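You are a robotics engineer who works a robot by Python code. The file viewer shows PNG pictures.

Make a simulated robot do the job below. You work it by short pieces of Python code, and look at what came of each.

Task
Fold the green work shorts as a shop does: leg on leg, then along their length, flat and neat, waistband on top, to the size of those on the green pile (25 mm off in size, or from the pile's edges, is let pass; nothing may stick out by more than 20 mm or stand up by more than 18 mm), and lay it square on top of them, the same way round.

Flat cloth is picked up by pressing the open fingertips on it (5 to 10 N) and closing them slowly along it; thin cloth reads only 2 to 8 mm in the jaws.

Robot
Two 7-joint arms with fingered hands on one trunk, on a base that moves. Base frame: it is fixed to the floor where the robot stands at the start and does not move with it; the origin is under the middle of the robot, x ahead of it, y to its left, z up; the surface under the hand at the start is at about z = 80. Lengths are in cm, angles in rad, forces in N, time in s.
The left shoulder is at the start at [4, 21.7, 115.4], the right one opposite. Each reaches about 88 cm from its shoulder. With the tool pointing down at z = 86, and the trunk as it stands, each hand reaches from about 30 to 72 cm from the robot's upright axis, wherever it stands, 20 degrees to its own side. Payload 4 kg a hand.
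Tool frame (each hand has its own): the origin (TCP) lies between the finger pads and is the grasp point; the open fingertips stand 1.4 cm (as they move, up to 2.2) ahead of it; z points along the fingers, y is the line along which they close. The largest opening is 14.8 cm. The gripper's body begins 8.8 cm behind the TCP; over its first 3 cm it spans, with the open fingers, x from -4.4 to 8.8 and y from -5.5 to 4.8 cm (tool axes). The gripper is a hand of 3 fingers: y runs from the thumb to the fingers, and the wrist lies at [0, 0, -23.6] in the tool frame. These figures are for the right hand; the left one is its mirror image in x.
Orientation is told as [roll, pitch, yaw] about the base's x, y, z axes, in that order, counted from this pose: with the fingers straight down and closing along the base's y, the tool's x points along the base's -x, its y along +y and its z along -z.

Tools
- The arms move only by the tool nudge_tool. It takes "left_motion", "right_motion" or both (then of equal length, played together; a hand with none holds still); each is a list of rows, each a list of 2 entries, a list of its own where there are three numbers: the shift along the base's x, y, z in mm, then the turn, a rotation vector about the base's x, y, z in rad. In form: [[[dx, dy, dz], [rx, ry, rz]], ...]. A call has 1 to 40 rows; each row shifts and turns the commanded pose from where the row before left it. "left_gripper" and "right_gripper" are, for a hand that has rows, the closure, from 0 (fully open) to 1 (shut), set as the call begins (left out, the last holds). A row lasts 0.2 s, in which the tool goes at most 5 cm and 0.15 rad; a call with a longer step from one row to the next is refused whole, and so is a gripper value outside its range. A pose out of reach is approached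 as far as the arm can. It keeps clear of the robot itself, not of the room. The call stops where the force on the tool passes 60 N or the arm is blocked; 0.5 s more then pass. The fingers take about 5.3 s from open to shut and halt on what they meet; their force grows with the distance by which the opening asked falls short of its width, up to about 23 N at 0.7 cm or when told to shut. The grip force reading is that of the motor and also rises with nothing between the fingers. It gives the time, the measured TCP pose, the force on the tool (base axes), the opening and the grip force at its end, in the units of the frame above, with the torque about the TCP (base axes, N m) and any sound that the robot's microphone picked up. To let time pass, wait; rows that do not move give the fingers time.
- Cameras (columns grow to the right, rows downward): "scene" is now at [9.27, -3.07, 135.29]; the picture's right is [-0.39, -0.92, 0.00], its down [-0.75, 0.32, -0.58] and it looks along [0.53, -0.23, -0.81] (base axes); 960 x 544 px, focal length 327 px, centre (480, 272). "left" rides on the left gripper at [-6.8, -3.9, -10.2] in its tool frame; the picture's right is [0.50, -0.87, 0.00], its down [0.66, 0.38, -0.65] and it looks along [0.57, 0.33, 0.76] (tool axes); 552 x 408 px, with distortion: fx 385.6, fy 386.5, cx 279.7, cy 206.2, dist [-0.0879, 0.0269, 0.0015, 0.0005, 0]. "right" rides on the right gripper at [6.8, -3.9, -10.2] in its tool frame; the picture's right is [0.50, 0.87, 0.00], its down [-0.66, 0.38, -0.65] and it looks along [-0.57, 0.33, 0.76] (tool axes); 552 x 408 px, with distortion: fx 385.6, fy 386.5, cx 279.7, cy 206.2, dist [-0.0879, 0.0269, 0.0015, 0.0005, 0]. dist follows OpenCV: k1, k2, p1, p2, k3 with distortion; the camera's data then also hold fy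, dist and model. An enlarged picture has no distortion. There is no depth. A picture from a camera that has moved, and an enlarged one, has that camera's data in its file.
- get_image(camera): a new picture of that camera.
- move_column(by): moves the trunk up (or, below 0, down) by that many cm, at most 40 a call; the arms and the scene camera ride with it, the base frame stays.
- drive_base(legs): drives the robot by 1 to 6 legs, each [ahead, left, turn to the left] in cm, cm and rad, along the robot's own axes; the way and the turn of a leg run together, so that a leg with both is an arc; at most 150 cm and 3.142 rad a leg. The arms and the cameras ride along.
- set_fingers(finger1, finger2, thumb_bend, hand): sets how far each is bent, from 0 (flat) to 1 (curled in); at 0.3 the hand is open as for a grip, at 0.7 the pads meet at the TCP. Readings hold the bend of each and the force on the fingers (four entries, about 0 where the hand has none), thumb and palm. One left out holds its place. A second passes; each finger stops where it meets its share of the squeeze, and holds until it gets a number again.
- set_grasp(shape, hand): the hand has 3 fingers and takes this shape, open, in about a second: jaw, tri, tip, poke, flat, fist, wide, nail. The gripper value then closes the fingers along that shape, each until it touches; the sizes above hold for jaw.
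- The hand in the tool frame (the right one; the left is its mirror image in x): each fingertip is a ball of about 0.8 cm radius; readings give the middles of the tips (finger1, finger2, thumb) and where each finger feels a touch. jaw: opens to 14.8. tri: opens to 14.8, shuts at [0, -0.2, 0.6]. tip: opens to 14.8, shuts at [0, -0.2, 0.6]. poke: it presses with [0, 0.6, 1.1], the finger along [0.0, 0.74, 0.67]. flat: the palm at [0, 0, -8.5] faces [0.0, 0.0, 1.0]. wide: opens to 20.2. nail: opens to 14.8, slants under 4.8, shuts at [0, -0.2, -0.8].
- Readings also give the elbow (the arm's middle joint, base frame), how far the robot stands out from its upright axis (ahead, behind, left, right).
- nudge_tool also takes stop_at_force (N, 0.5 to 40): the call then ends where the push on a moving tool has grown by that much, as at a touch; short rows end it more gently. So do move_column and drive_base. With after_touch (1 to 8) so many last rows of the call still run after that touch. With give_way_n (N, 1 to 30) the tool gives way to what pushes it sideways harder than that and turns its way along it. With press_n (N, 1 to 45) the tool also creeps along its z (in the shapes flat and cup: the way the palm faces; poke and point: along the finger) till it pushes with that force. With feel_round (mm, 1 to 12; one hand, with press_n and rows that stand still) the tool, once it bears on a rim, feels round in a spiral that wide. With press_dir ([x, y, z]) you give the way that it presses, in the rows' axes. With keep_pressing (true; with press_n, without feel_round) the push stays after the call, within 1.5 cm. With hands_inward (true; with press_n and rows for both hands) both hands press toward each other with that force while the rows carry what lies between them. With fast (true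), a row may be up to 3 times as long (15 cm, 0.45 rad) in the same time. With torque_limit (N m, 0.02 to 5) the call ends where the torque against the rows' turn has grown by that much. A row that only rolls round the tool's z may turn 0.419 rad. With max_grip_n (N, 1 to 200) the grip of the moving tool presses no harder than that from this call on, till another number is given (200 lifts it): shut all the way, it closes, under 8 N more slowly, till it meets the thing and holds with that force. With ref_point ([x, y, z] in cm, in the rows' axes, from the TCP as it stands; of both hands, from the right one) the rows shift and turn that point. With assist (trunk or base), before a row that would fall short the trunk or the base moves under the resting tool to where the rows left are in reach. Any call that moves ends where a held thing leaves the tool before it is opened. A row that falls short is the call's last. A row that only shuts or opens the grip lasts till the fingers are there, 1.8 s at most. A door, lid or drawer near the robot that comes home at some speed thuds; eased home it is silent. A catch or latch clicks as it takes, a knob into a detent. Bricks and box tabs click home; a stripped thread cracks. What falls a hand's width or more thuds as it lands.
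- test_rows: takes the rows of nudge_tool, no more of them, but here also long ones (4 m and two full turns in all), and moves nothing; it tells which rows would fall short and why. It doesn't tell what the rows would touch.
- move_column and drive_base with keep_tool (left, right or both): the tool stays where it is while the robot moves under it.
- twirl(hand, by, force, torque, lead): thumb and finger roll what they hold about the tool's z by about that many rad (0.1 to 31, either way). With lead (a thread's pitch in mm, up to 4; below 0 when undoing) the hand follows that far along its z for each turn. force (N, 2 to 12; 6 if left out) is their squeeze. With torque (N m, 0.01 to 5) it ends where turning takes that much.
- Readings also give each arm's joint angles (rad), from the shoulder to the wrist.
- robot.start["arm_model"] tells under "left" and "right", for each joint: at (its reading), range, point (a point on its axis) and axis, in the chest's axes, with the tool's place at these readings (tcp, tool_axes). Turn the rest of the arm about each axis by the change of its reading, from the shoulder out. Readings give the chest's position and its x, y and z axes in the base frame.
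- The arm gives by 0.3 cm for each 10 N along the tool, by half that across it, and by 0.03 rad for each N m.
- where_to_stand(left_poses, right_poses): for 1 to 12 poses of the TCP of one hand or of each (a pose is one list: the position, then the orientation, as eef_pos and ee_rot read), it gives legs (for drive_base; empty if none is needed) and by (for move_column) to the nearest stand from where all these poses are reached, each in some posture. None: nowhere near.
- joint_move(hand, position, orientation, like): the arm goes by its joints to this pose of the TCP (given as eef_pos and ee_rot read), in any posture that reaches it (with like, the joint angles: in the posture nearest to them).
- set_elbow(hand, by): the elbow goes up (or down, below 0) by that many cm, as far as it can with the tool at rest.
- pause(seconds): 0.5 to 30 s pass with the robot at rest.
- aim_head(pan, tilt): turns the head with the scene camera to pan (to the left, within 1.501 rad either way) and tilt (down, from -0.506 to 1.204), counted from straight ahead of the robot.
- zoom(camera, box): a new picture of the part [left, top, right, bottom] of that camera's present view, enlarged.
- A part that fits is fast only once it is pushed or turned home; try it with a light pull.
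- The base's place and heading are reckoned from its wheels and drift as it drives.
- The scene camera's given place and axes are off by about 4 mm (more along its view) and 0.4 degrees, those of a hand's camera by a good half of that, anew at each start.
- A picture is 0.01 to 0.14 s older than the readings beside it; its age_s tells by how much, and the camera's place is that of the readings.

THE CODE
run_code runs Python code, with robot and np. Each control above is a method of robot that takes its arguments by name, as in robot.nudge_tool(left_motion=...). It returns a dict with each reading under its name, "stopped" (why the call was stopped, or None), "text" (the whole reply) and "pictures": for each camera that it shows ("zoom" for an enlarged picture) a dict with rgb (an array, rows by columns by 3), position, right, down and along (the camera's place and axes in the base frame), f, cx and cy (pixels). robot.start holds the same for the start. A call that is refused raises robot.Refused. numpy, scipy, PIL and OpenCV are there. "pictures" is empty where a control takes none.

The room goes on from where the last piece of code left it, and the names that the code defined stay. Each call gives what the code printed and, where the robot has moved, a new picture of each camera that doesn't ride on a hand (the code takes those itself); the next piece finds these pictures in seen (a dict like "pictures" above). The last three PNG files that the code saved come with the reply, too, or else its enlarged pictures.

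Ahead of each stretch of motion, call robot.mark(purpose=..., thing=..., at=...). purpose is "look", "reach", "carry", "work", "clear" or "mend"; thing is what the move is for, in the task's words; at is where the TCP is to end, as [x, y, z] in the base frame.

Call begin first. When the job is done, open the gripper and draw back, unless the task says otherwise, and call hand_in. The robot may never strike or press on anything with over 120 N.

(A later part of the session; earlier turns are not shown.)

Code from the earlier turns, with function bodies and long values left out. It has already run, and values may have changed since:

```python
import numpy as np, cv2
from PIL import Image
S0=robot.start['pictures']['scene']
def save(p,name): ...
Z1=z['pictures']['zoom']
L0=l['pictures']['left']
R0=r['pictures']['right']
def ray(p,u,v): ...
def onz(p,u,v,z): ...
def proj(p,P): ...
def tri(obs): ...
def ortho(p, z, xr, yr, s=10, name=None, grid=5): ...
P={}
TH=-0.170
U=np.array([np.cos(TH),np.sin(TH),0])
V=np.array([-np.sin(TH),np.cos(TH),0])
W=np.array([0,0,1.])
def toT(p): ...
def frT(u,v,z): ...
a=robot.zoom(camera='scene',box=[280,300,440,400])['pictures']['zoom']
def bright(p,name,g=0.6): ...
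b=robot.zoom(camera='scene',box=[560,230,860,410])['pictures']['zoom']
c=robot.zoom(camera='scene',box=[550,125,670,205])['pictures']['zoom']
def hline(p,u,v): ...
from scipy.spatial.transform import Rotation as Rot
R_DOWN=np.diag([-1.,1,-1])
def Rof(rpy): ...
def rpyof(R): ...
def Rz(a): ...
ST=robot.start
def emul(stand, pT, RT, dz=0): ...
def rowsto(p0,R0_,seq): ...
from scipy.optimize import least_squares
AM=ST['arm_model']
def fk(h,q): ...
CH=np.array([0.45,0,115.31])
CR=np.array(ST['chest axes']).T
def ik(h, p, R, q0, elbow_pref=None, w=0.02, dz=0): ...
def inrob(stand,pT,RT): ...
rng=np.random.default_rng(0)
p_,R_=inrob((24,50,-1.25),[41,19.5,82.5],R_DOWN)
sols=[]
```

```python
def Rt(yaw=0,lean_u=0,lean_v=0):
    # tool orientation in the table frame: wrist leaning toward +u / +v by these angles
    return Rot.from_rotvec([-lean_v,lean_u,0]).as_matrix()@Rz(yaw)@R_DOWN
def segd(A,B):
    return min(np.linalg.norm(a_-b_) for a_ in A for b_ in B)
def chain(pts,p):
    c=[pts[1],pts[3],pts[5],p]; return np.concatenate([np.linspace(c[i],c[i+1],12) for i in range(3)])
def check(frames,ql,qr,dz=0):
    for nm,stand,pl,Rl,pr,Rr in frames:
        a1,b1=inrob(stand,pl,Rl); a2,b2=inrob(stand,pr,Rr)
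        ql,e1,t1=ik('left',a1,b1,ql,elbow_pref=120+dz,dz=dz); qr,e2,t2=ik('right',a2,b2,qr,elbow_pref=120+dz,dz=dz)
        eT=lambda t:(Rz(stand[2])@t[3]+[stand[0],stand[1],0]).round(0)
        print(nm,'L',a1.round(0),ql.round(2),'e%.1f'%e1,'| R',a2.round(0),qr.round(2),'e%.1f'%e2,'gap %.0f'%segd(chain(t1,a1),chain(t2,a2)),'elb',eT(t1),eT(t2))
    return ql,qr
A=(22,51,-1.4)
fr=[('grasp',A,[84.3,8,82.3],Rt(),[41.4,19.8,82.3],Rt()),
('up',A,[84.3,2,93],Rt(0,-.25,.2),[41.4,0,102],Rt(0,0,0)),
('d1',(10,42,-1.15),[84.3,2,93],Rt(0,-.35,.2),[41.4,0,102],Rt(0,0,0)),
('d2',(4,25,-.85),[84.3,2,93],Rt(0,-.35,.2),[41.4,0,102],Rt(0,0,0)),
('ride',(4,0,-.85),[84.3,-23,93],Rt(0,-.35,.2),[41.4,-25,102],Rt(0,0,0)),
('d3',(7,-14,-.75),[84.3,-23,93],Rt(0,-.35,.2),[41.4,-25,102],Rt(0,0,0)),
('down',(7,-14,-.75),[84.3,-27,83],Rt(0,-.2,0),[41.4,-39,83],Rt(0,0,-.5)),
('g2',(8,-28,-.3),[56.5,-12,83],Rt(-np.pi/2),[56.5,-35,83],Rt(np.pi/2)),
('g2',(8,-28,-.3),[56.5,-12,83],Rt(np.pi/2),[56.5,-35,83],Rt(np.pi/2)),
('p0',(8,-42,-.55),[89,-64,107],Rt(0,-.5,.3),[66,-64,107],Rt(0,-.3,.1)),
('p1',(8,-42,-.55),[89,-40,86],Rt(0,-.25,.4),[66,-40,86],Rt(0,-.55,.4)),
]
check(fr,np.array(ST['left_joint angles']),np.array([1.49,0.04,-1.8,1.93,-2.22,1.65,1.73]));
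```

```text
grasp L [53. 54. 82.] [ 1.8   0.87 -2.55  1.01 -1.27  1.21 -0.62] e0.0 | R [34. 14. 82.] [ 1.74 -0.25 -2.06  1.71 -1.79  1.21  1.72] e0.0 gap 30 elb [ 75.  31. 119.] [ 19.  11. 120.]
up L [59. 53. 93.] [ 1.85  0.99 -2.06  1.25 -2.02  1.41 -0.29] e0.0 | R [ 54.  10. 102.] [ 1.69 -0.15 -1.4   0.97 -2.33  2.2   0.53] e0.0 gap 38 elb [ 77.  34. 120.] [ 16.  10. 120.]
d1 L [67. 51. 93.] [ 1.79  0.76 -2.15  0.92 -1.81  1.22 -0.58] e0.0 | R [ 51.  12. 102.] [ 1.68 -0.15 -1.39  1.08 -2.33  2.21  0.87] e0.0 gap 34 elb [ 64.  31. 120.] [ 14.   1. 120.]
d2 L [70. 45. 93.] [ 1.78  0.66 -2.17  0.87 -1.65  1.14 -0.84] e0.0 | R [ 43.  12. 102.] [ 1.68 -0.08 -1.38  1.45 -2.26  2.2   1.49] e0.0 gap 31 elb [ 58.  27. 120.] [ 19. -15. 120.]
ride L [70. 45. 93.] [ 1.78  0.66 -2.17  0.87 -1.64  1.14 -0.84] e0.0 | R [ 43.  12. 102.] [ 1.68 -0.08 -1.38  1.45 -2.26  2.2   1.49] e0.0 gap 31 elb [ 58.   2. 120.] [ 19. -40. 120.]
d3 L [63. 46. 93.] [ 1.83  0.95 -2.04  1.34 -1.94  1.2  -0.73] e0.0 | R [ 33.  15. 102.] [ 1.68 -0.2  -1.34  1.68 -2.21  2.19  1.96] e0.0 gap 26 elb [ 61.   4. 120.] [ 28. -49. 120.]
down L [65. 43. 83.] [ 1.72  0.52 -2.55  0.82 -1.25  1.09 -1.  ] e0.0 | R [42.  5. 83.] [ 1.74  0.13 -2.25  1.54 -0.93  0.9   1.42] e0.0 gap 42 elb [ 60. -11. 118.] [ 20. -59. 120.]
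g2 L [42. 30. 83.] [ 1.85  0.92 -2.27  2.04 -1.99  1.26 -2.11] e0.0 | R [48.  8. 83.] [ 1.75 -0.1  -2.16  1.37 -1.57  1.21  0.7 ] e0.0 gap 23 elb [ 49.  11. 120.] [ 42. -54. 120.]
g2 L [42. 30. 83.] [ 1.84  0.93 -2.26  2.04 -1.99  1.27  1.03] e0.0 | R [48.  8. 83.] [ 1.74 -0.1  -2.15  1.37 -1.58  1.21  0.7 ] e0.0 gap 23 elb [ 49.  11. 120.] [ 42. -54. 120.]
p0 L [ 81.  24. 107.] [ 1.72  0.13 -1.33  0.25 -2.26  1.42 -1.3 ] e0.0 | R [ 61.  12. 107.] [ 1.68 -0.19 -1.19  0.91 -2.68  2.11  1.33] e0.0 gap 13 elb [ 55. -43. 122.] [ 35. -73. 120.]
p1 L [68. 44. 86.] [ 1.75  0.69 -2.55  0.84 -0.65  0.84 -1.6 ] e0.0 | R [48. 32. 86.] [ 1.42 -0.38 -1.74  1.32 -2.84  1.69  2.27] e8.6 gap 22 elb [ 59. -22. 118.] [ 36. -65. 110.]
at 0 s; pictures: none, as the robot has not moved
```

```python
LAST=dict(ST)
def upd(r,show=True):
    for k,v in r.items():
        if k not in('pictures',): LAST[k]=v
    if show:
        print('t',r.get('clock'),'stopped:',r.get('stopped'),'base',LAST['robot x, y, heading'],'chest z',LAST['chest position'][2])
        for h in('left','right'):
            print(' ',h,'T',toT(np.array(LAST[h+'_eef_pos'])).round(1),'rot',LAST[h+'_ee_rot'],'F',LAST[h+'_ft_force'],'w',LAST[h+'_width'],'g',LAST[h+'_grip_force'],'q',np.round(LAST[h+'_joint angles'],2),'elb',toT(np.array(LAST[h+'_elbow'])).round(0))
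    return r
def cur(h): return np.array(LAST[h+'_eef_pos'],float),Rof(LAST[h+'_ee_rot'])
from scipy.interpolate import PchipInterpolator,CubicSpline
from scipy.spatial.transform import Slerp
def path(h,wps,n,ts=None,ease=0.25,start=None):
    # wps: list of (p,R) in the base frame; smooth rows through them
    p0,R0_=start if start is not None else cur(h)
    ps=np.array([p0]+[w[0] for w in wps]); Rs=[R0_]+[w[1] for w in wps]
    if ts is None:
        d=[max(np.linalg.norm(ps[i+1]-ps[i]),20*np.linalg.norm(Rot.from_matrix(Rs[i+1]@Rs[i].T).as_rotvec()),1e-3) for i in range(len(wps))]
        ts=np.concatenate([[0],np.cumsum(d)])/np.sum(d)
    else: ts=np.concatenate([[0],ts])
    x=(np.arange(n)+.5)/n; vel=np.minimum(1,np.minimum(x,1-x)/ease+0.1) if ease else np.ones(n)
    s=np.clip(np.cumsum(vel)/vel.sum(),0,1)
    pp=PchipInterpolator(ts,ps)(s); rr=Slerp(np.clip(ts,0,1),Rot.from_matrix(Rs))(np.minimum(s,ts[-1])).as_matrix()
    rows=rowsto(p0,R0_,list(zip(pp,rr)))
    ms=max(np.linalg.norm(r[0]) for r in rows); mr=max(np.linalg.norm(r[1]) for r in rows)
    assert ms<49.5 and mr<0.149,(ms,mr)
    return rows
def still(n): return [[[0,0,0],[0,0,0]] for _ in range(n)]
rowsL=path('left',[(np.array([52.5,54,99.]),Rz(1.4)@R_DOWN)],16)
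print(robot.test_rows(left_motion=rowsL)['text'])
qr,e,t=ik('right',[34.3,13.4,99],Rz(1.4)@R_DOWN,np.array([1.74,-0.25,-2.06,1.71,-1.79,1.21,1.72]),elbow_pref=122); print(qr.round(2),e,t[3])
robot.mark(purpose='reach',thing='green work shorts, waistband corner',at=frT(84.3,8,82.3).tolist())
r=upd(robot.nudge_tool(left_motion=rowsL,left_gripper=0.62))
print(r['text'])
robot.mark(purpose='reach',thing='green work shorts, hem corner',at=frT(41.4,19.8,82.3).tolist())
try:
    r=upd(robot.joint_move(hand='right',position=[34.3,13.2,99],orientation=[0,0,1.4],like=qr.tolist()))
except robot.Refused as ex: print('refused',ex)
S1=robot.get_image(camera='scene')['pictures']['scene']
Z3=robot.zoom(camera='scene',box=[520,100,690,205])['pictures']['zoom']; bright(Z3,'z3.png',0.7)
L1=robot.get_image(camera='left')['pictures']['left']; R1=robot.get_image(camera='right')['pictures']['right']
Image.fromarray(np.hstack([L1['rgb'],R1['rgb']]).astype(np.uint8)).save('lr.png')
```

```text
every row is in reach
left fingertips at the last pose, as now bent (base frame): [[49.5, 61.8, 98.5], [47.1, 47.8, 98.5], [60.5, 52.7, 98.5]]
[ 1.75 -0.12 -1.52  1.73 -2.    1.91  1.41] 3.1735325612580125e-05 [ 39.2952704  -14.08484445 122.07150778]
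t 4.5 stopped: None base [-0.03, -0.2, -0.0] chest z 115.35
  left T [42.5 62.2 99.1] rot [0.003, 0.002, 1.4] F [-0.4, -0.1, -0.5] w 5.69 g 0.1 q [ 1.81  1.04 -1.74  1.08 -2.18  2.05 -0.84] elb [ 15.  55. 120.]
  right T [ 36.  -27.3 109.8] rot [0.002, 0.002, -0.002] F [-0.7, 0.5, 0.1] w 14.8 g 0.0 q [-0.09  2.21  0.37  2.25 -1.4   1.61  1.85] elb [ 17. -48. 138.]
clock: 4.5
left_eef_pos: [52.42, 54.08, 99.07]
left_ee_rot: [0.003, 0.002, 1.4]
left_ft_force: [-0.4, -0.1, -0.5]
left_moment: [0.02, -0.05, 0.02]
left_width: 5.69
left_grip_force: 0.1
left_shape: jaw
left_bend: [0.55, 0.55, 0.55]
left_finger forces: [0.0, 0.0, 0.0, 0.0, 0.0, 0.1]
left_fingertips: [[-3.13, 1.8, 0.51], [3.12, 1.78, 0.56], [0.06, -3.59, 0.59]]
left_joint angles: [1.813, 1.044, -1.737, 1.077, -2.176, 2.053, -0.836]
left_elbow: [24.4, 51.7, 120.0]
right_eef_pos: [30.83, -33.02, 109.84]
right_ee_rot: [0.002, 0.002, -0.002]
right_ft_force: [-0.7, 0.5, 0.1]
right_moment: [-0.08, -0.11, 0.0]
right_width: 14.8
right_grip_force: 0.0
right_shape: jaw
right_bend: [0.3, 0.3, 0.3]
right_finger forces: [0.0, 0.0, 0.1, 0.0, 0.0, 0.0]
right_fingertips: [[7.0, 4.11, 0.6], [-7.1, 4.15, 0.49], [0.05, -8.21, 0.65]]
right_joint angles: [-0.087, 2.211, 0.367, 2.251, -1.4, 1.613, 1.848]
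right_elbow: [8.8, -50.3, 137.79]
left joints allow a turn about the tool's z of: [2.269, -4.014]
trunk travel left (down, up): [-32.4, 18.1]
robot x, y, heading: [-0.03, -0.2, -0.0]
stands out: [60.0, 28.0, 63.0, 58.0]
chest position: [0.39, 0.06, 115.35]
chest axes: [[1.0, 0.0, -0.0034], [0.0, 1.0, -0.0005], [0.0034, 0.0005, 1.0]]
head pan, tilt: [-0.4, 0.948]
refused it found no way there; nothing moved
at 5 s; pictures: scene, z3.png, lr.png
```

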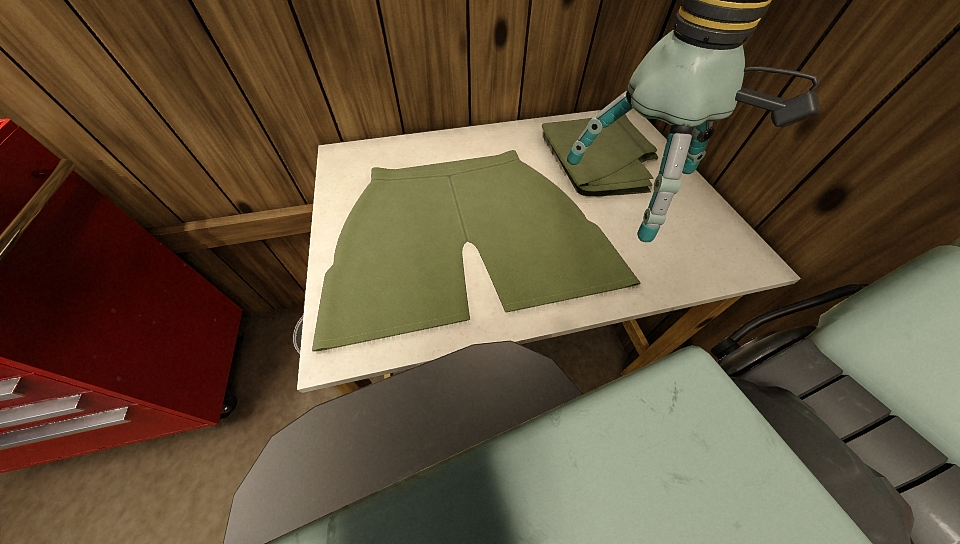

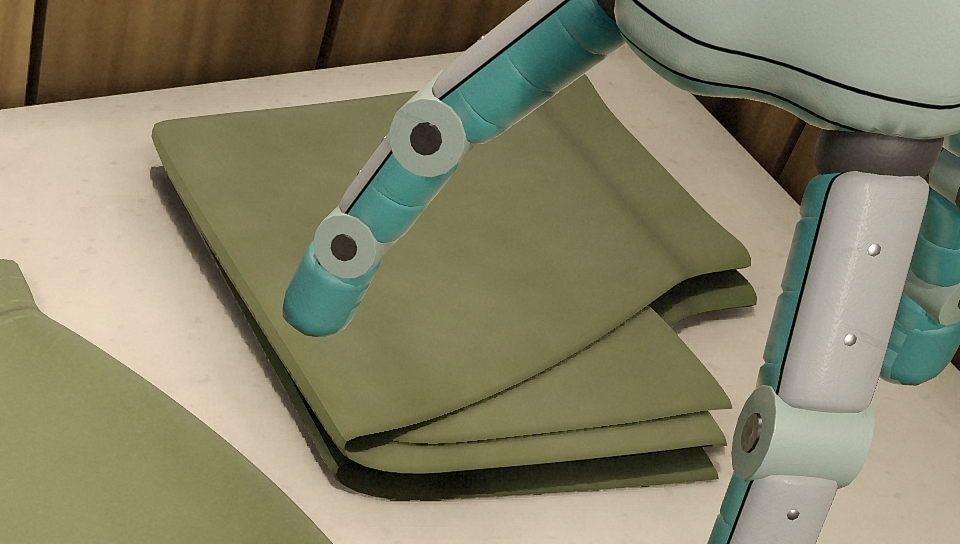

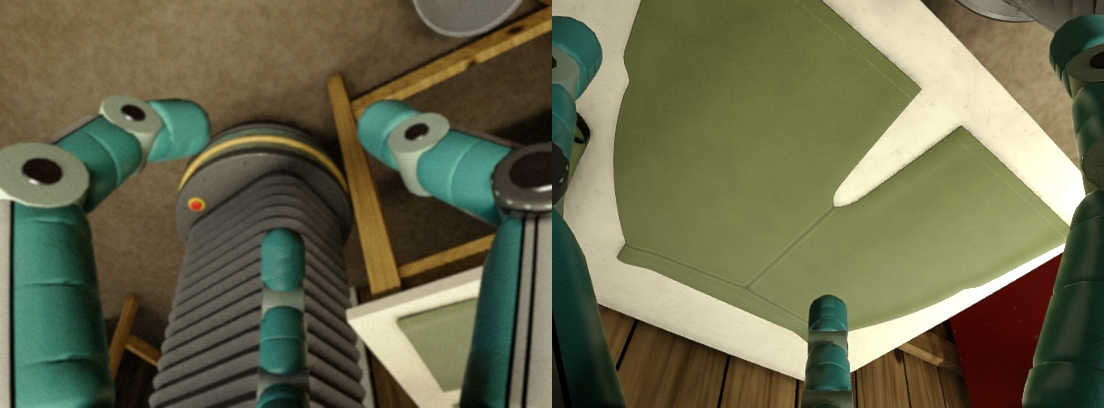

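```python
print('leg foot',toT(onz(L1,335,76,0)).round(1),'thing foot',toT(onz(L1,133,296,0)).round(1),'corner',toT(onz(L1,347,312,80)).round(1),'hem corner',toT(onz(L1,397,319,80.3)).round(1))
print(tri([(L1,347,312),(S0,297,390)]),tri([(L1,397,319),(S0,311,351.5)]))
zz=robot.zoom(camera='left',box=[90,60,480,408])['pictures']['zoom']; bright(zz,'a.png',0.6)
q0=np.array(LAST['right_joint angles'])
def jl(q0,q1):
    ps=np.array([CR@fk('right',q0+(q1-q0)*s)[0]+CH for s in np.linspace(0,1,21)])
    d=ps[-1]-ps[0]; t=np.clip((ps-ps[0])@d/(d@d),0,1)
    return np.linalg.norm(ps-ps[0]-t[:,None]*d,axis=1).max().round(1), (min(ps[0,2],ps[-1,2])-ps[:,2].min()).round(1)
print(jl(q0,qr))
for p_,yaw in [([34.3,13.2,99],1.4),([40,10,105],1.4),([45,0,108],1.0),([45,-10,110],0.7),([40,-20,110],0.5),([35,-28,110],0.2)]:
    for ep in (118,128,138,148):
        q,e,t=ik('right',p_,Rz(yaw)@R_DOWN,qr,elbow_pref=ep); print(p_,ep,q.round(2),round(e,1),t[3].round(0),jl(q0,q))
```

```text
leg foot [38.  22.4  0. ] thing foot [-91.3 -27.7   0. ] corner [32.2 26.2 80. ] hem corner [37.5 21.6 80.3]
(array([35.58464073, 19.1473624 , 79.15101053]), [0.1, 0.1]) (array([40.88703104, 15.6247684 , 80.72891105]), [0.03, 0.03])
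(np.float64(11.8), np.float64(0.4))
[34.3, 13.2, 99] 118 [ 1.63 -0.13 -1.4   1.74 -2.22  2.14  1.31] 0.0 [ 40. -14. 118.] (np.float64(13.1), np.float64(2.4))
[34.3, 13.2, 99] 128 [ 1.94 -0.12 -1.71  1.74 -1.71  1.6   1.49] 0.0 [ 38. -14. 128.] (np.float64(10.1), np.float64(0.0))
[34.3, 13.2, 99] 138 [ 2.31 -0.25 -2.08  1.74 -1.07  1.07  1.39] 0.0 [ 31. -10. 138.] (np.float64(8.9), np.float64(0.0))
[34.3, 13.2, 99] 148 [ 2.51 -0.38 -2.28  1.74 -0.61  0.88  1.11] 0.0 [ 25.  -6. 141.] (np.float64(13.4), np.float64(0.0))
[40, 10, 105] 118 [ 1.62 -0.08 -1.19  1.6  -2.53  2.54  0.85] 0.0 [ 40. -16. 118.] (np.float64(14.7), np.float64(7.6))
[40, 10, 105] 128 [ 1.92 -0.02 -1.57  1.6  -1.82  1.89  1.18] 0.0 [ 38. -18. 128.] (np.float64(10.8), np.float64(3.1))
[40, 10, 105] 138 [ 2.28 -0.1  -2.02  1.6  -1.19  1.37  1.14] 0.0 [ 32. -15. 138.] (np.float64(7.4), np.float64(0.0))
[40, 10, 105] 148 [ 2.62 -0.38 -2.5   1.6  -0.34  1.07  0.64] 0.0 [ 23.  -6. 143.] (np.float64(11.7), np.float64(1.0))
[45, 0, 108] 118 [ 1.62  0.15 -1.09  1.62 -2.77  2.84  0.8 ] 0.0 [ 40. -24. 118.] (np.float64(14.2), np.float64(9.6))
[45, 0, 108] 128 [ 1.92  0.23 -1.54  1.62 -1.91  2.04  1.3 ] 0.0 [ 38. -27. 128.] (np.float64(10.0), np.float64(5.9))
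[45, 0, 108] 138 [ 2.27  0.15 -2.04  1.62 -1.3   1.51  1.32] 0.0 [ 33. -24. 138.] (np.float64(7.0), np.float64(3.6))
[45, 0, 108] 148 [ 2.57 -0.11 -2.55  1.63 -0.59  1.16  0.97] 0.0 [ 26. -16. 144.] (np.float64(10.4), np.float64(2.9))
[45, -10, 110] 118 [ 1.67  0.41 -1.09  1.75 -2.65  2.84  1.01] 0.0 [ 38. -34. 120.] (np.float64(11.5), np.float64(9.2))
[45, -10, 110] 128 [ 1.95  0.48 -1.51  1.75 -1.94  2.15  1.44] 0.0 [ 35. -36. 128.] (np.float64(8.5), np.float64(7.0))
[45, -10, 110] 138 [ 2.32  0.4  -2.06  1.75 -1.39  1.61  1.49] 0.0 [ 30. -33. 138.] (np.float64(6.4), np.float64(5.7))
[45, -10, 110] 148 [ 2.6   0.16 -2.55  1.75 -0.83  1.23  1.25] 0.0 [ 25. -26. 145.] (np.float64(10.3), np.float64(4.8))
[40, -20, 110] 118 [ 1.67  0.71 -1.05  2.01 -2.51  2.84  1.19] 0.0 [ 33. -43. 120.] (np.float64(8.5), np.float64(7.2))
[40, -20, 110] 128 [ 2.04  0.78 -1.57  2.01 -1.87  2.14  1.59] 0.0 [ 29. -45. 128.] (np.float64(6.3), np.float64(6.0))
[40, -20, 110] 138 [ 2.48  0.68 -2.19  2.01 -1.42  1.61  1.63] 0.0 [ 24. -42. 138.] (np.float64(5.6), np.float64(5.6))
[40, -20, 110] 148 [ 2.69  0.49 -2.55  2.01 -1.1   1.31  1.51] 0.0 [ 21. -37. 144.] (np.float64(9.5), np.float64(5.4))
[35, -28, 110] 118 [ 1.68  0.98 -1.02  2.16 -2.4   2.84  1.4 ] 0.0 [ 26. -50. 119.] (np.float64(8.7), np.float64(5.4))
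[35, -28, 110] 128 [ 2.23  1.04 -1.74  2.16 -1.81  2.14  1.76] 0.0 [ 21. -51. 128.] (np.float64(6.4), np.float64(5.4))
[35, -28, 110] 138 [ 2.75  0.86 -2.47  2.16 -1.41  1.61  1.78] 0.0 [ 16. -48. 138.] (np.float64(7.5), np.float64(5.9))
[35, -28, 110] 148 [ 2.8   0.82 -2.55  2.16 -1.36  1.54  1.77] 0.0 [ 15. -47. 139.] (np.float64(8.4), np.float64(6.0))
at 5 s; pictures: a.png
```

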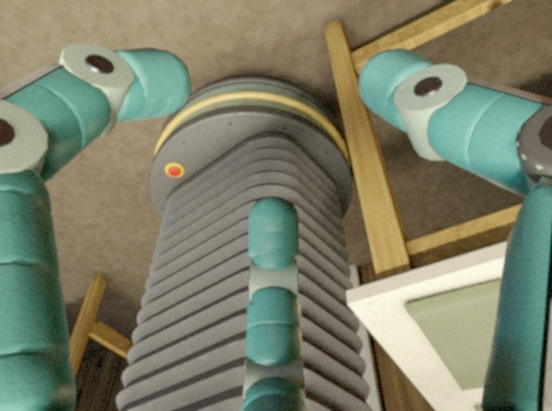

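```python
done=False
for p_,yaw,ep in [([35,13,101],1.4,128),([38,10,103],1.4,128),([40,5,105],1.4,130),([42,0,105],1.2,130),([44,-8,104],1.0,130),([42,-15,103],0.8,130),([38,-22,103],0.5,130)]:
    q,e,t=ik('right',p_,Rz(yaw)@R_DOWN,qr,elbow_pref=ep)
    try:
        r=upd(robot.joint_move(hand='right',position=p_,orientation=[0,0,yaw],like=q.tolist())); print('ok',p_,q.round(2)); done=True; break
    except robot.Refused as ex: print('refused',p_,ex)
def hands(name='lr.png'):
    global Lc,Rc
    Lc=robot.get_image(camera='left')['pictures']['left']; Rc=robot.get_image(camera='right')['pictures']['right']
    Image.fromarray(cv2.resize(np.hstack([Lc['rgb'],Rc['rgb']]).astype(np.uint8),None,fx=1.4,fy=1.4,interpolation=cv2.INTER_CUBIC)).save(name)
    return Lc,Rc
if done:
    S1=robot.get_image(camera='scene')['pictures']['scene']
    Z3=robot.zoom(camera='scene',box=[520,100,690,205])['pictures']['zoom']; bright(Z3,'z3.png',0.7)
    L2,R2=hands()
```

```text
refused [35, 13, 101] it found no way there; nothing moved
refused [38, 10, 103] it found no way there; nothing moved
refused [40, 5, 105] it found no way there; nothing moved
refused [42, 0, 105] it found no way there; nothing moved
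refused [44, -8, 104] it found no way there; nothing moved
refused [42, -15, 103] it found no way there; nothing moved
t 10.4 stopped: None base [-0.03, -0.2, -0.0] chest z 115.27
  left T [42.5 62.2 99.1] rot [0.003, 0.002, 1.4] F [-0.1, 0.1, -0.2] w 5.69 g 0.0 q [ 1.82  1.04 -1.74  1.08 -2.17  2.05 -0.83] elb [ 15.  55. 120.]
  right T [ 41.2 -15.2 103. ] rot [0.0, 0.004, 0.497] F [0.0, 0.4, -0.6] w 14.8 g 0.1 q [ 2.18  0.85 -1.94  2.2  -1.72  1.73  1.79] elb [ 34. -42. 129.]
ok [38, -22, 103] [ 2.2   0.85 -1.99  2.19 -1.7   1.69  1.78]
at 10 s; pictures: scene, z3.png, lr.png
```

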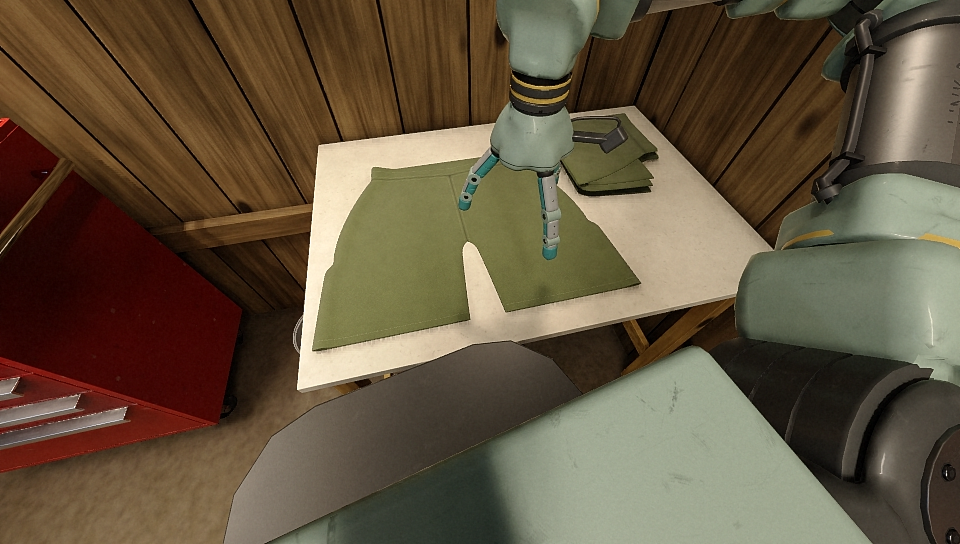

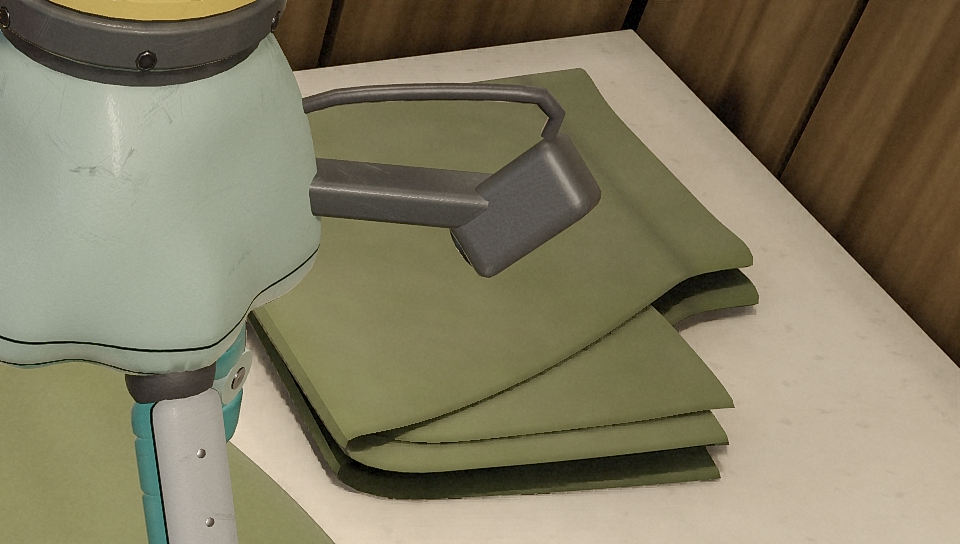

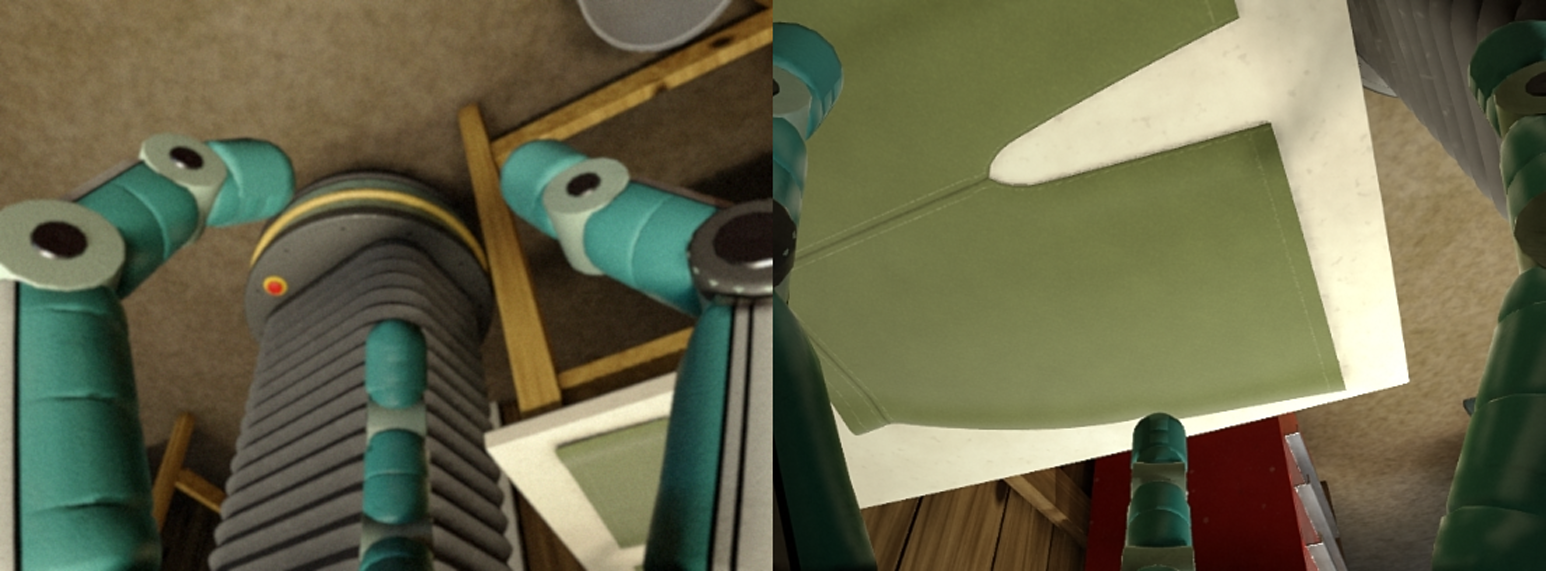

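```python
print('crotch',tri([(S0,468,242),(R0,286,206),(R2,990/1.4-552,177/1.4)]))
print('corner',tri([(L1,347,312),(S0,297,390),(L0,189,160),(R2,1408/1.4-552,381/1.4)]))
print('hemLo',tri([(S0,311,351.5),(L0,180,115),(R2,1345/1.4-552,390/1.4),(L1,397,319)]))
print('hemLi',tri([(S0,469,320),(R0,411,126),(L0,434,27),(R2,1270/1.4-552,123/1.4)]))
def testframes(frames,dz=0,verbose=True):
    sl=[];sr=[]
    for nm,stand,pl,Rl,pr,Rr in frames:
        bx,by,bh=LAST['robot x, y, heading']
        for lst,p_,R_ in((sl,pl,Rl),(sr,pr,Rr)):
            a1,b1=inrob(stand,p_,R_); lst.append((Rz(bh)@(a1-[0,0,dz])+[bx,by,0],Rz(bh)@b1))
    t=robot.test_rows(left_motion=rowsto(*cur('left'),sl),right_motion=rowsto(*cur('right'),sr))
    tx='\n'.join(l for l in t['text'].split('\n') if 'fingertips' not in l)
    if verbose: print(tx)
    return tx
A=(22,51,-1.4);B=(8,-24,-.45)
fr=[('hov',A,[84.3,8,99],Rt(),[41.4,19.8,99],Rt()),('grasp',A,[84.3,8,81.5],Rt(),[41.4,19.8,81.5],Rt()),
('up0',A,[84.3,6,88],Rt(0,-.15,.1),[41.4,14,93],Rt(0,0,0)),
('up',A,[84.3,2,93],Rt(0,-.35,.2),[41.4,0,102],Rt(0,0,0)),
('d1',(10,42,-1.15),[84.3,2,93],Rt(0,-.35,.2),[41.4,0,102],Rt(0,0,0)),
('d2',(4,25,-.85),[84.3,2,93],Rt(0,-.35,.2),[41.4,0,102],Rt(0,0,0)),
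('d3',(6,-12,-.65),[84.3,-23,93],Rt(0,-.35,.2),[41.4,-25,102],Rt(0,0,0)),
('d4',B,[84.3,-23,93],Rt(0,-.35,.2),[41.4,-25,102],Rt(0,0,0)),
('down',B,[84.3,-27,82.5],Rt(0,-.3,0),[41.4,-39,82.5],Rt(0,0,-.5))]
testframes(fr);
```

```text
crotch (array([ 53.77558328, -19.13666724,  80.00866934]), [0.3, 0.31, 0.24])
corner (array([34.92936642, 18.66924586, 79.34501397]), [0.63, 0.64, 0.84, 0.27])
hemLo (array([40.46792871, 15.11253379, 80.63062378]), [0.61, 0.67, 0.13, 0.33])
hemLi (array([ 35.56262178, -12.65260912,  80.35522485]), [0.68, 0.23, 0.33, 0.29])
every row is in reach
at 10 s; pictures: scene
```

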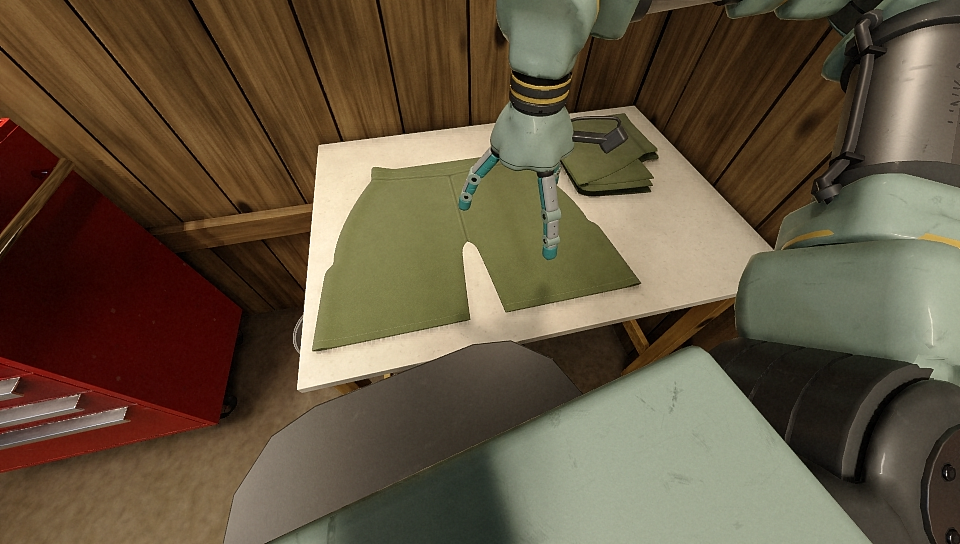

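```python
def support(p,u,v):
    o,d=ray(p,u,v); d2=d[:2]/np.linalg.norm(d[:2]); n=np.array([-d2[1],d2[0]]); h=n@(o[:2]-np.array([0,-0.1]))
    if h<0: n,h=-n,-h
    return round(np.degrees(np.arctan2(n[1],n[0]))),round(h,1)
for nm,p_,uv in [('L0 left',L0,(288,230)),('L0 left',L0,(292,310)),('L0 right',L0,(490,153)),('L0 right',L0,(530,210)),('L1 left',L1,(150,398)),('L1 left',L1,(172,300)),('L1 right',L1,(350,285)),('L1 right',L1,(360,398)),('R2',R2,(1365/1.4-552,55/1.4)),('R2',R2,(1495/1.4-552,205/1.4)),('base L1 left',L1,(176,200)),('base',L1,(352,215))]: print(nm,support(p_,*uv))
def leg(p0,p1):
    # twist that takes pose p0=(x,y,h) to p1
    d=Rz(-p0[2])[:2,:2]@(np.array(p1[:2])-np.array(p0[:2])); w=p1[2]-p0[2]
    if abs(w)<1e-6: return [float(d[0]),float(d[1]),0.]
    M=np.array([[np.sin(w),-(1-np.cos(w))],[1-np.cos(w),np.sin(w)]])/w
    t=np.linalg.solve(M,d); return [float(t[0]),float(t[1]),float(w)]
def arc(p0,l,n=20):
    out=[]
    for s in np.linspace(1e-6,1,n):
        w=l[2]*s
        M=np.array([[np.sin(w),-(1-np.cos(w))],[1-np.cos(w),np.sin(w)]])/w if abs(w)>1e-9 else np.eye(2)
        out.append([*(np.array(p0[:2])+Rz(p0[2])[:2,:2]@M@np.array(l[:2])*s),p0[2]+w])
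    return np.array(out)
def standT():
    bx,by,bh=LAST['robot x, y, heading']; t=toT(np.array([bx,by,0.])); return (t[0],t[1],bh-TH)
def clear(ps):
    def dbox(p,u0,u1,v0,v1): return np.hypot(max(u0-p[0],0,p[0]-u1),max(v0-p[1],0,p[1]-v1))
    cb=min(min(dbox(p,35.3,40,18,22.6),dbox(p,35.3,40,-72.5,-68),p[1]+76) for p in ps)-28
    cc=min(dbox(np.array(p[:2])+Rz(p[2])[:2,:2]@np.array(c),31.3,102,-74,24.4) for p in ps for c in([12.1,7.5],[12.1,-7.5],[-12.1,7.5],[-12.1,-7.5]))-8
    return round(cb,1),round(cc,1)
s0=standT(); l1=leg(s0,A); print(s0,l1,clear(arc(s0,l1))); print(arc(s0,l1,6).round(1))
```

```text
L0 left (62, np.float64(20.1))
L0 left (62, np.float64(19.8))
L0 right (-74, np.float64(18.9))
L0 right (-75, np.float64(18.8))
L1 left (122, np.float64(20.7))
L1 left (122, np.float64(21.1))
L1 right (-27, np.float64(23.8))
L1 right (-28, np.float64(22.3))
R2 (19, np.float64(22.6))
R2 (19, np.float64(23.0))
base L1 left (117, np.float64(27.1))
base (-24, np.float64(27.6))
(np.float64(0.004268926806112385), np.float64(-0.20219242385392205), 0.17) [-12.856318385831074, 60.54015258893082, -1.5699999999999998] (np.float64(3.4), np.float64(7.1))
[[ 0.  -0.2  0.2]
 [-2.7 11.8 -0.1]
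 [-1.6 24.1 -0.5]
 [ 3.3 35.4 -0.8]
 [11.4 44.7 -1.1]
 [22.  51.  -1.4]]
at 10 s; pictures: none, as the robot has not moved
```

```python
robot.mark(purpose='reach',thing='green work shorts, waistband corner and hem corner',at=frT(84.3,8,99).tolist())
r=upd(robot.drive_base(legs=[l1])); print(standT())
r=upd(robot.aim_head(pan=0.4,tilt=0.92),False)
S2=robot.get_image(camera='scene')['pictures']['scene']
def orthoT(p,z,ur,vr,s=10,name=None,grid=5,g=0.8,marks=()):
    q=dict(p); M=np.array([U,V,W])
    for k in('position','right','down','along'): q[k]=M@np.array(p[k],float)
    q['position']=q['position']+np.array([OFF[0],OFF[1],0])
    q['rgb']=np.clip((np.asarray(p['rgb'])/255.)**g*255,0,255).astype(np.uint8)
    raw=ortho(q,z,ur,vr,s,name,grid)
    if marks and name:
        im=np.array(Image.open(name))
        for m in marks:
            pts=np.array([[(vr[1]-v_)*s,(ur[1]-u_)*s] for u_,v_ in m]).round().astype(np.int32)
            if len(pts)==1: cv2.circle(im,tuple(int(i) for i in pts[0]),4,(255,0,255),1)
            else: cv2.polylines(im,[pts],True,(255,0,255),1)
        Image.fromarray(im).save(name)
    return raw
OFF=np.zeros(2)
OUT=[toT(P[k])[:2] for k in['hemLo','hemLi','crotch','hemRi','hemRo','notchR','wRb','wR','wL','wLb','notchL']]
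TAB=[(31.6,24.5),(31.6,-74.1),(102.4,-74.1),(102.4,24.5)]
orthoT(S2,80.2,(25,108),(-80,30),9,'o.png',marks=[OUT,TAB])
L3,R3=hands()
```

```text
t 14.7 stopped: None base [30.56, 46.94, -1.564] chest z 115.27
  left T [84.3  9.4 99.2] rot [0.003, 0.0, -0.168] F [-0.2, 0.2, -1.1] w 5.69 g 0.1 q [ 1.82  1.04 -1.75  1.08 -2.17  2.05 -0.83] elb [ 77.  37. 120.]
  right T [  6.9  10.4 102.9] rot [0.002, 0.003, -1.07] F [0.8, -0.3, -0.4] w 14.8 g 0.1 q [ 2.18  0.86 -1.94  2.2  -1.72  1.73  1.79] elb [-20.  18. 129.]
(np.float64(22.178051011551382), np.float64(51.43356154622218), -1.3940000000000001)
at 16 s; pictures: scene, o.png, lr.png
```

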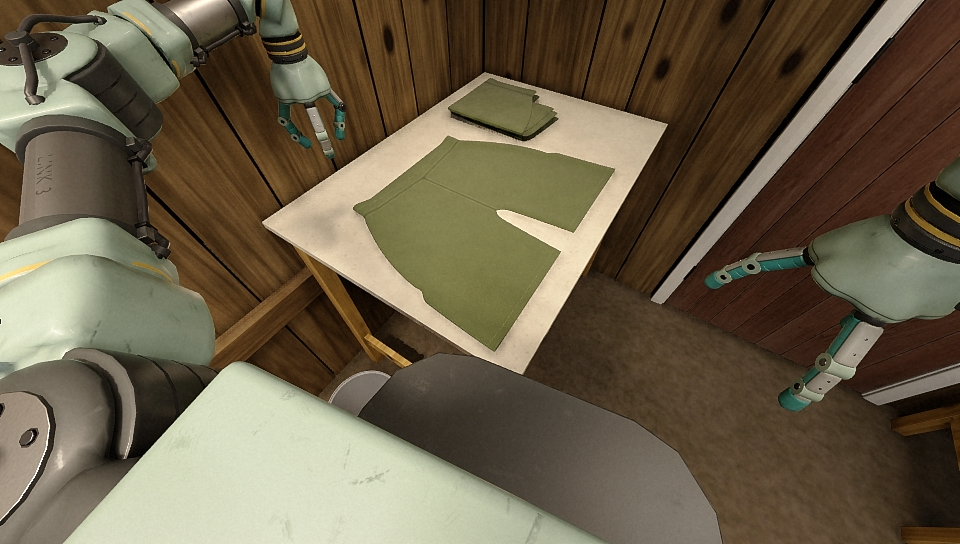

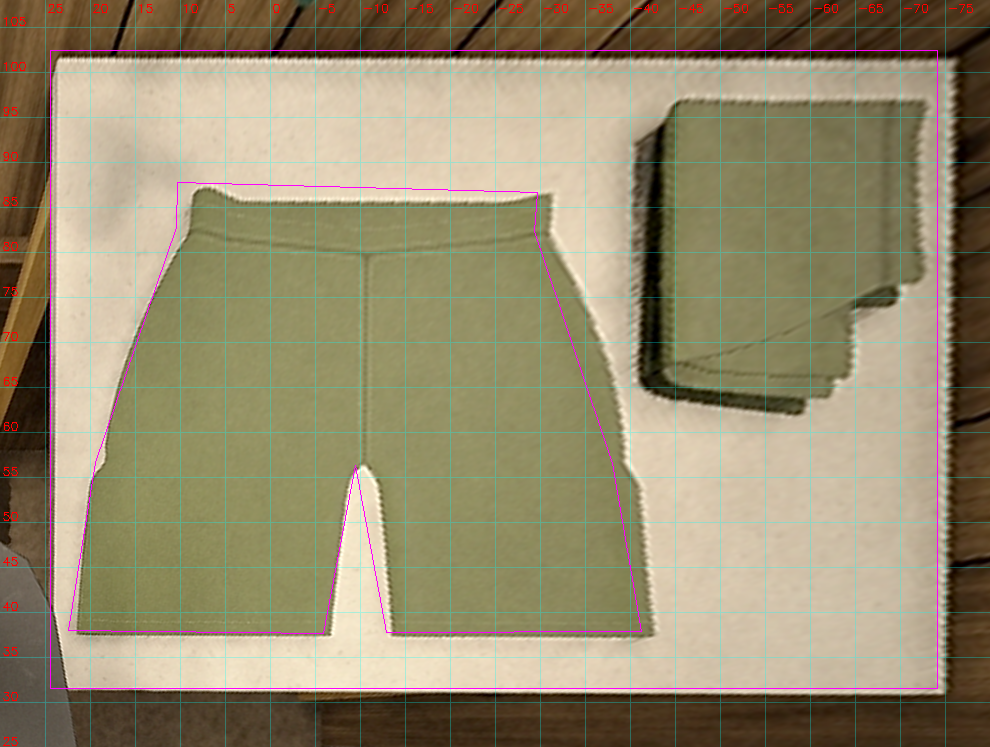

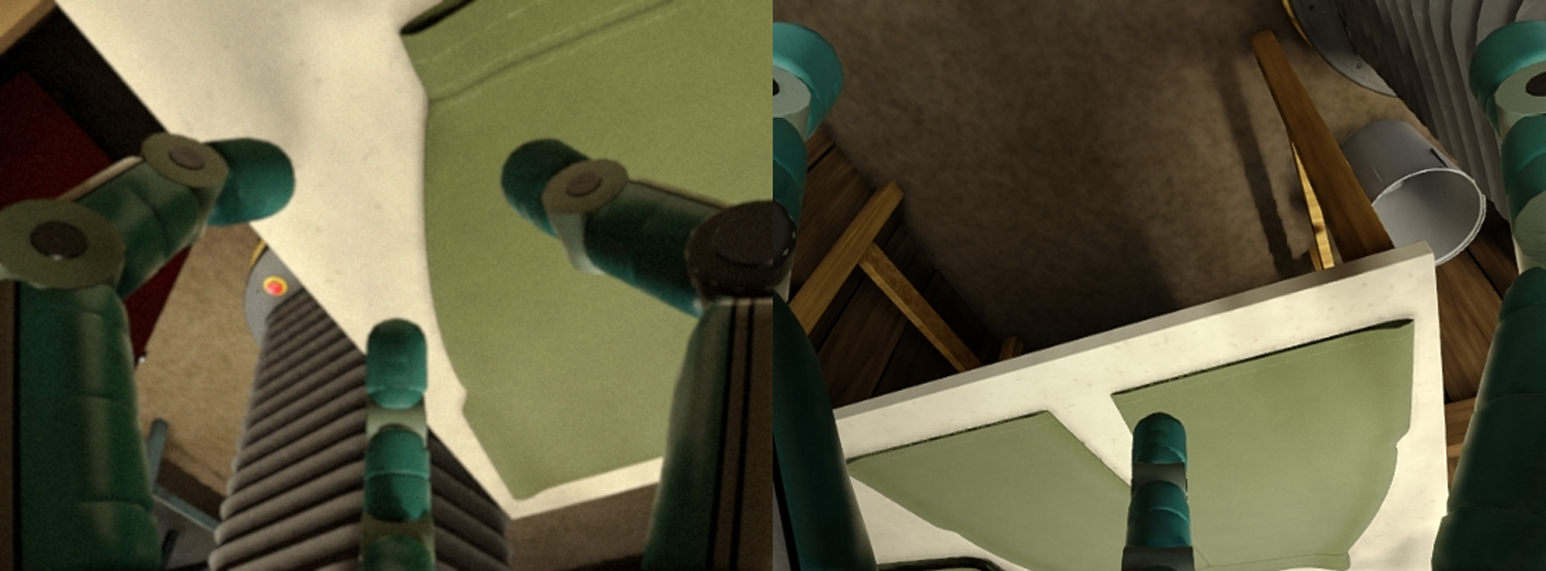

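```python
Z4=robot.zoom(camera='scene',box=[425,65,585,155])['pictures']['zoom']; bright(Z4,'a.png',0.7)
Z5=robot.zoom(camera='scene',box=[330,170,450,240])['pictures']['zoom']; bright(Z5,'b.png',0.7)
print('wall foot',[toT(onz(S2,u,v,0)).round(1) for u,v in[(592,267),(617,280),(651,301),(760,352),(862,394)]])
print('L cam waist corner',toT(onz(L3,402/1.4,33/1.4,80.4)).round(1),toT(onz(L3,428/1.4,98/1.4,80.4)).round(1))
print(toT(tri([(L3,402/1.4,33/1.4),(S2,353,209)])[0]),toT(tri([(R3,1413/1.4-552,321/1.4),(S2,494,350)])[0]),toT(tri([(R3,1434/1.4-552,253/1.4),(L3,511/1.4,518/1.4)])[0]))
zz=robot.zoom(camera='left',box=[230,0,400,125])['pictures']['zoom']; bright(zz,'c.png',0.7)
```

```text
wall foot [array([ 34.5, -77.5,   0. ]), array([ 20.7, -76.4,   0. ]), array([  2.7, -73. ,   0. ]), array([-44.7, -72.3,   0. ]), array([-81.3, -74.6,   0. ])]
L cam waist corner [84.3  8.9 80.4] [80.5  9.3 80.4]
[84.71276399  9.05791777 81.56999869] [37.54183234 21.55533026 80.31078874] [30.76317394 23.894261   79.75193929]
at 16 s; pictures: a.png, b.png, c.png
```

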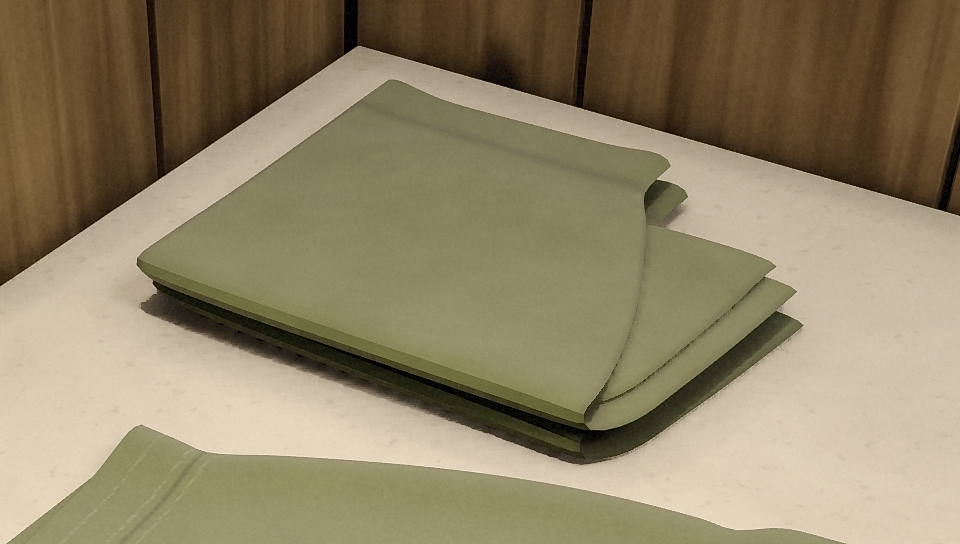

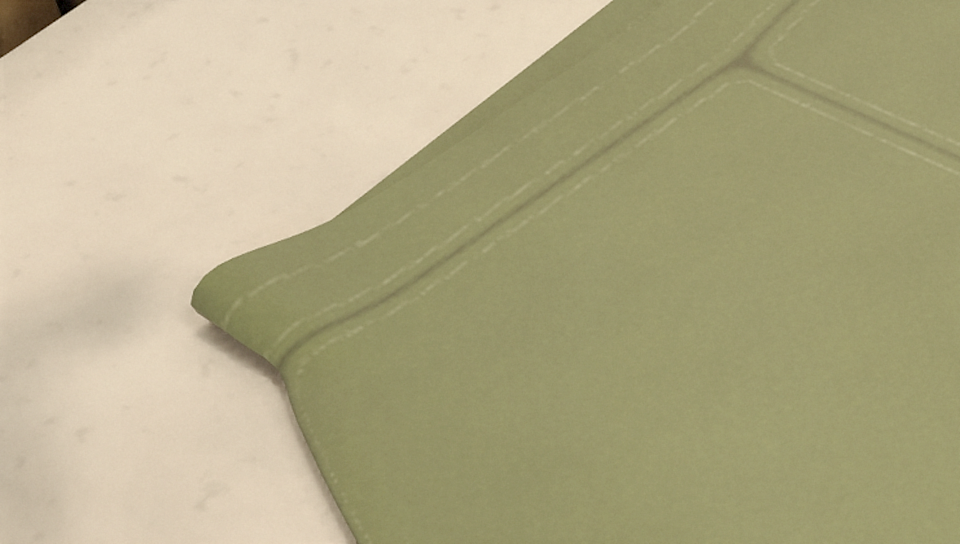

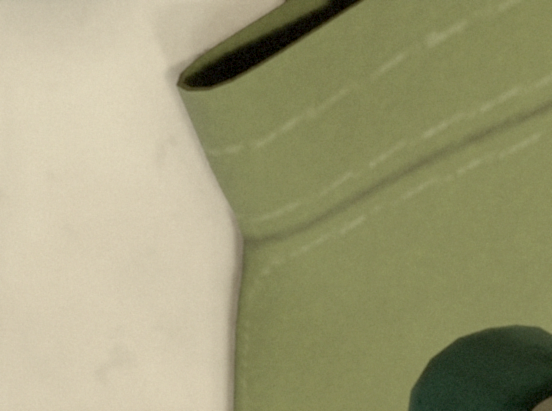

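```python
PILE={}
for nm,o1,o2 in [('wF',(Z3,582,69),(393,80)),('wN',(Z3,752,260),(669,163)),('hem1',(Z3,733,406),(775,266)),('hem2',(Z3,728,443),(796,291)),('hem3',(Z3,720,477),(802,325)),('w2',(Z3,758,300),(687,196)),('NL',(Z3,347,442),(585,413)),('FL',(Z1,215,155),(137,262)),('tabFR',(Z3,634,30),(358,46))]:
    X,e=tri([o1,(Z4,*o2)]); PILE[nm]=toT(X); print(nm,toT(X).round(1),e)
RB=Rz(TH)
def pose(u,v,z,yaw=0,lu=0,lv=0): return (frT(u-OFF[0],v-OFF[1],z),RB@Rt(yaw,lu,lv))
n=16
rowsR=path('right',[pose(30,15.5,98,-0.3),pose(41.2,19,90)],n)
rowsL=path('left',[pose(81.3,6.7,90)],n)
print(robot.test_rows(left_motion=rowsL,right_motion=rowsR)['text'])
robot.mark(purpose='reach',thing='green work shorts, waistband corner and hem corner',at=pose(41.2,19,81.6)[0].tolist())
r=upd(robot.nudge_tool(left_motion=rowsL,right_motion=rowsR,right_gripper=0.62))
L4,R4=hands()
orthoT(L4,80.5,(68,92),(-5,19),25,'a.png',grid=2); orthoT(R4,80.4,(30,54),(4,28),25,'b.png',grid=2);
```

```text
wF [ 91.1 -63.8  84.4] [0.0, 0.0]
wN [ 72.9 -63.8  84.1] [0.03, 0.03]
hem1 [ 63.3 -57.4  83.6] [0.03, 0.03]
hem2 [ 61.5 -56.3  83.1] [0.03, 0.03]
hem3 [ 60.8 -56.2  81.6] [0.03, 0.03]
w2 [ 71.8 -64.3  82.4] [0.06, 0.06]
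NL [ 64.4 -38.2  84.2] [0.04, 0.04]
FL [ 91.2 -38.4  84.2] [0.01, 0.01]
tabFR [ 99.  -72.5  81.6] [0.03, 0.03]
every row is in reach
left fingertips at the last pose, as now bent (base frame): [[84.6, -5.9, 89.5], [78.5, -4.8, 89.4], [80.6, -10.7, 89.4]]
right fingertips at the last pose, as now bent (base frame): [[37.5, 17.0, 89.4], [51.4, 14.6, 89.4], [42.4, 3.7, 89.4]]
t 20.5 stopped: None base [30.57, 46.95, -1.562] chest z 115.23
  left T [81.3  6.7 90. ] rot [0.003, 0.002, -0.166] F [-0.1, -0.2, -0.2] w 5.69 g 0.1 q [ 1.59  1.   -1.66  1.13 -2.11  1.83 -0.62] elb [ 77.  35. 116.]
  right T [41.2 19.  90. ] rot [0.002, 0.002, -0.173] F [0.6, 0.5, 0.0] w 5.65 g 0.0 q [ 1.8  -0.15 -1.86  1.74 -1.8   1.45  1.59] elb [ 16.  11. 123.]
at 21 s; pictures: scene, lr.png, a.png, b.png
```

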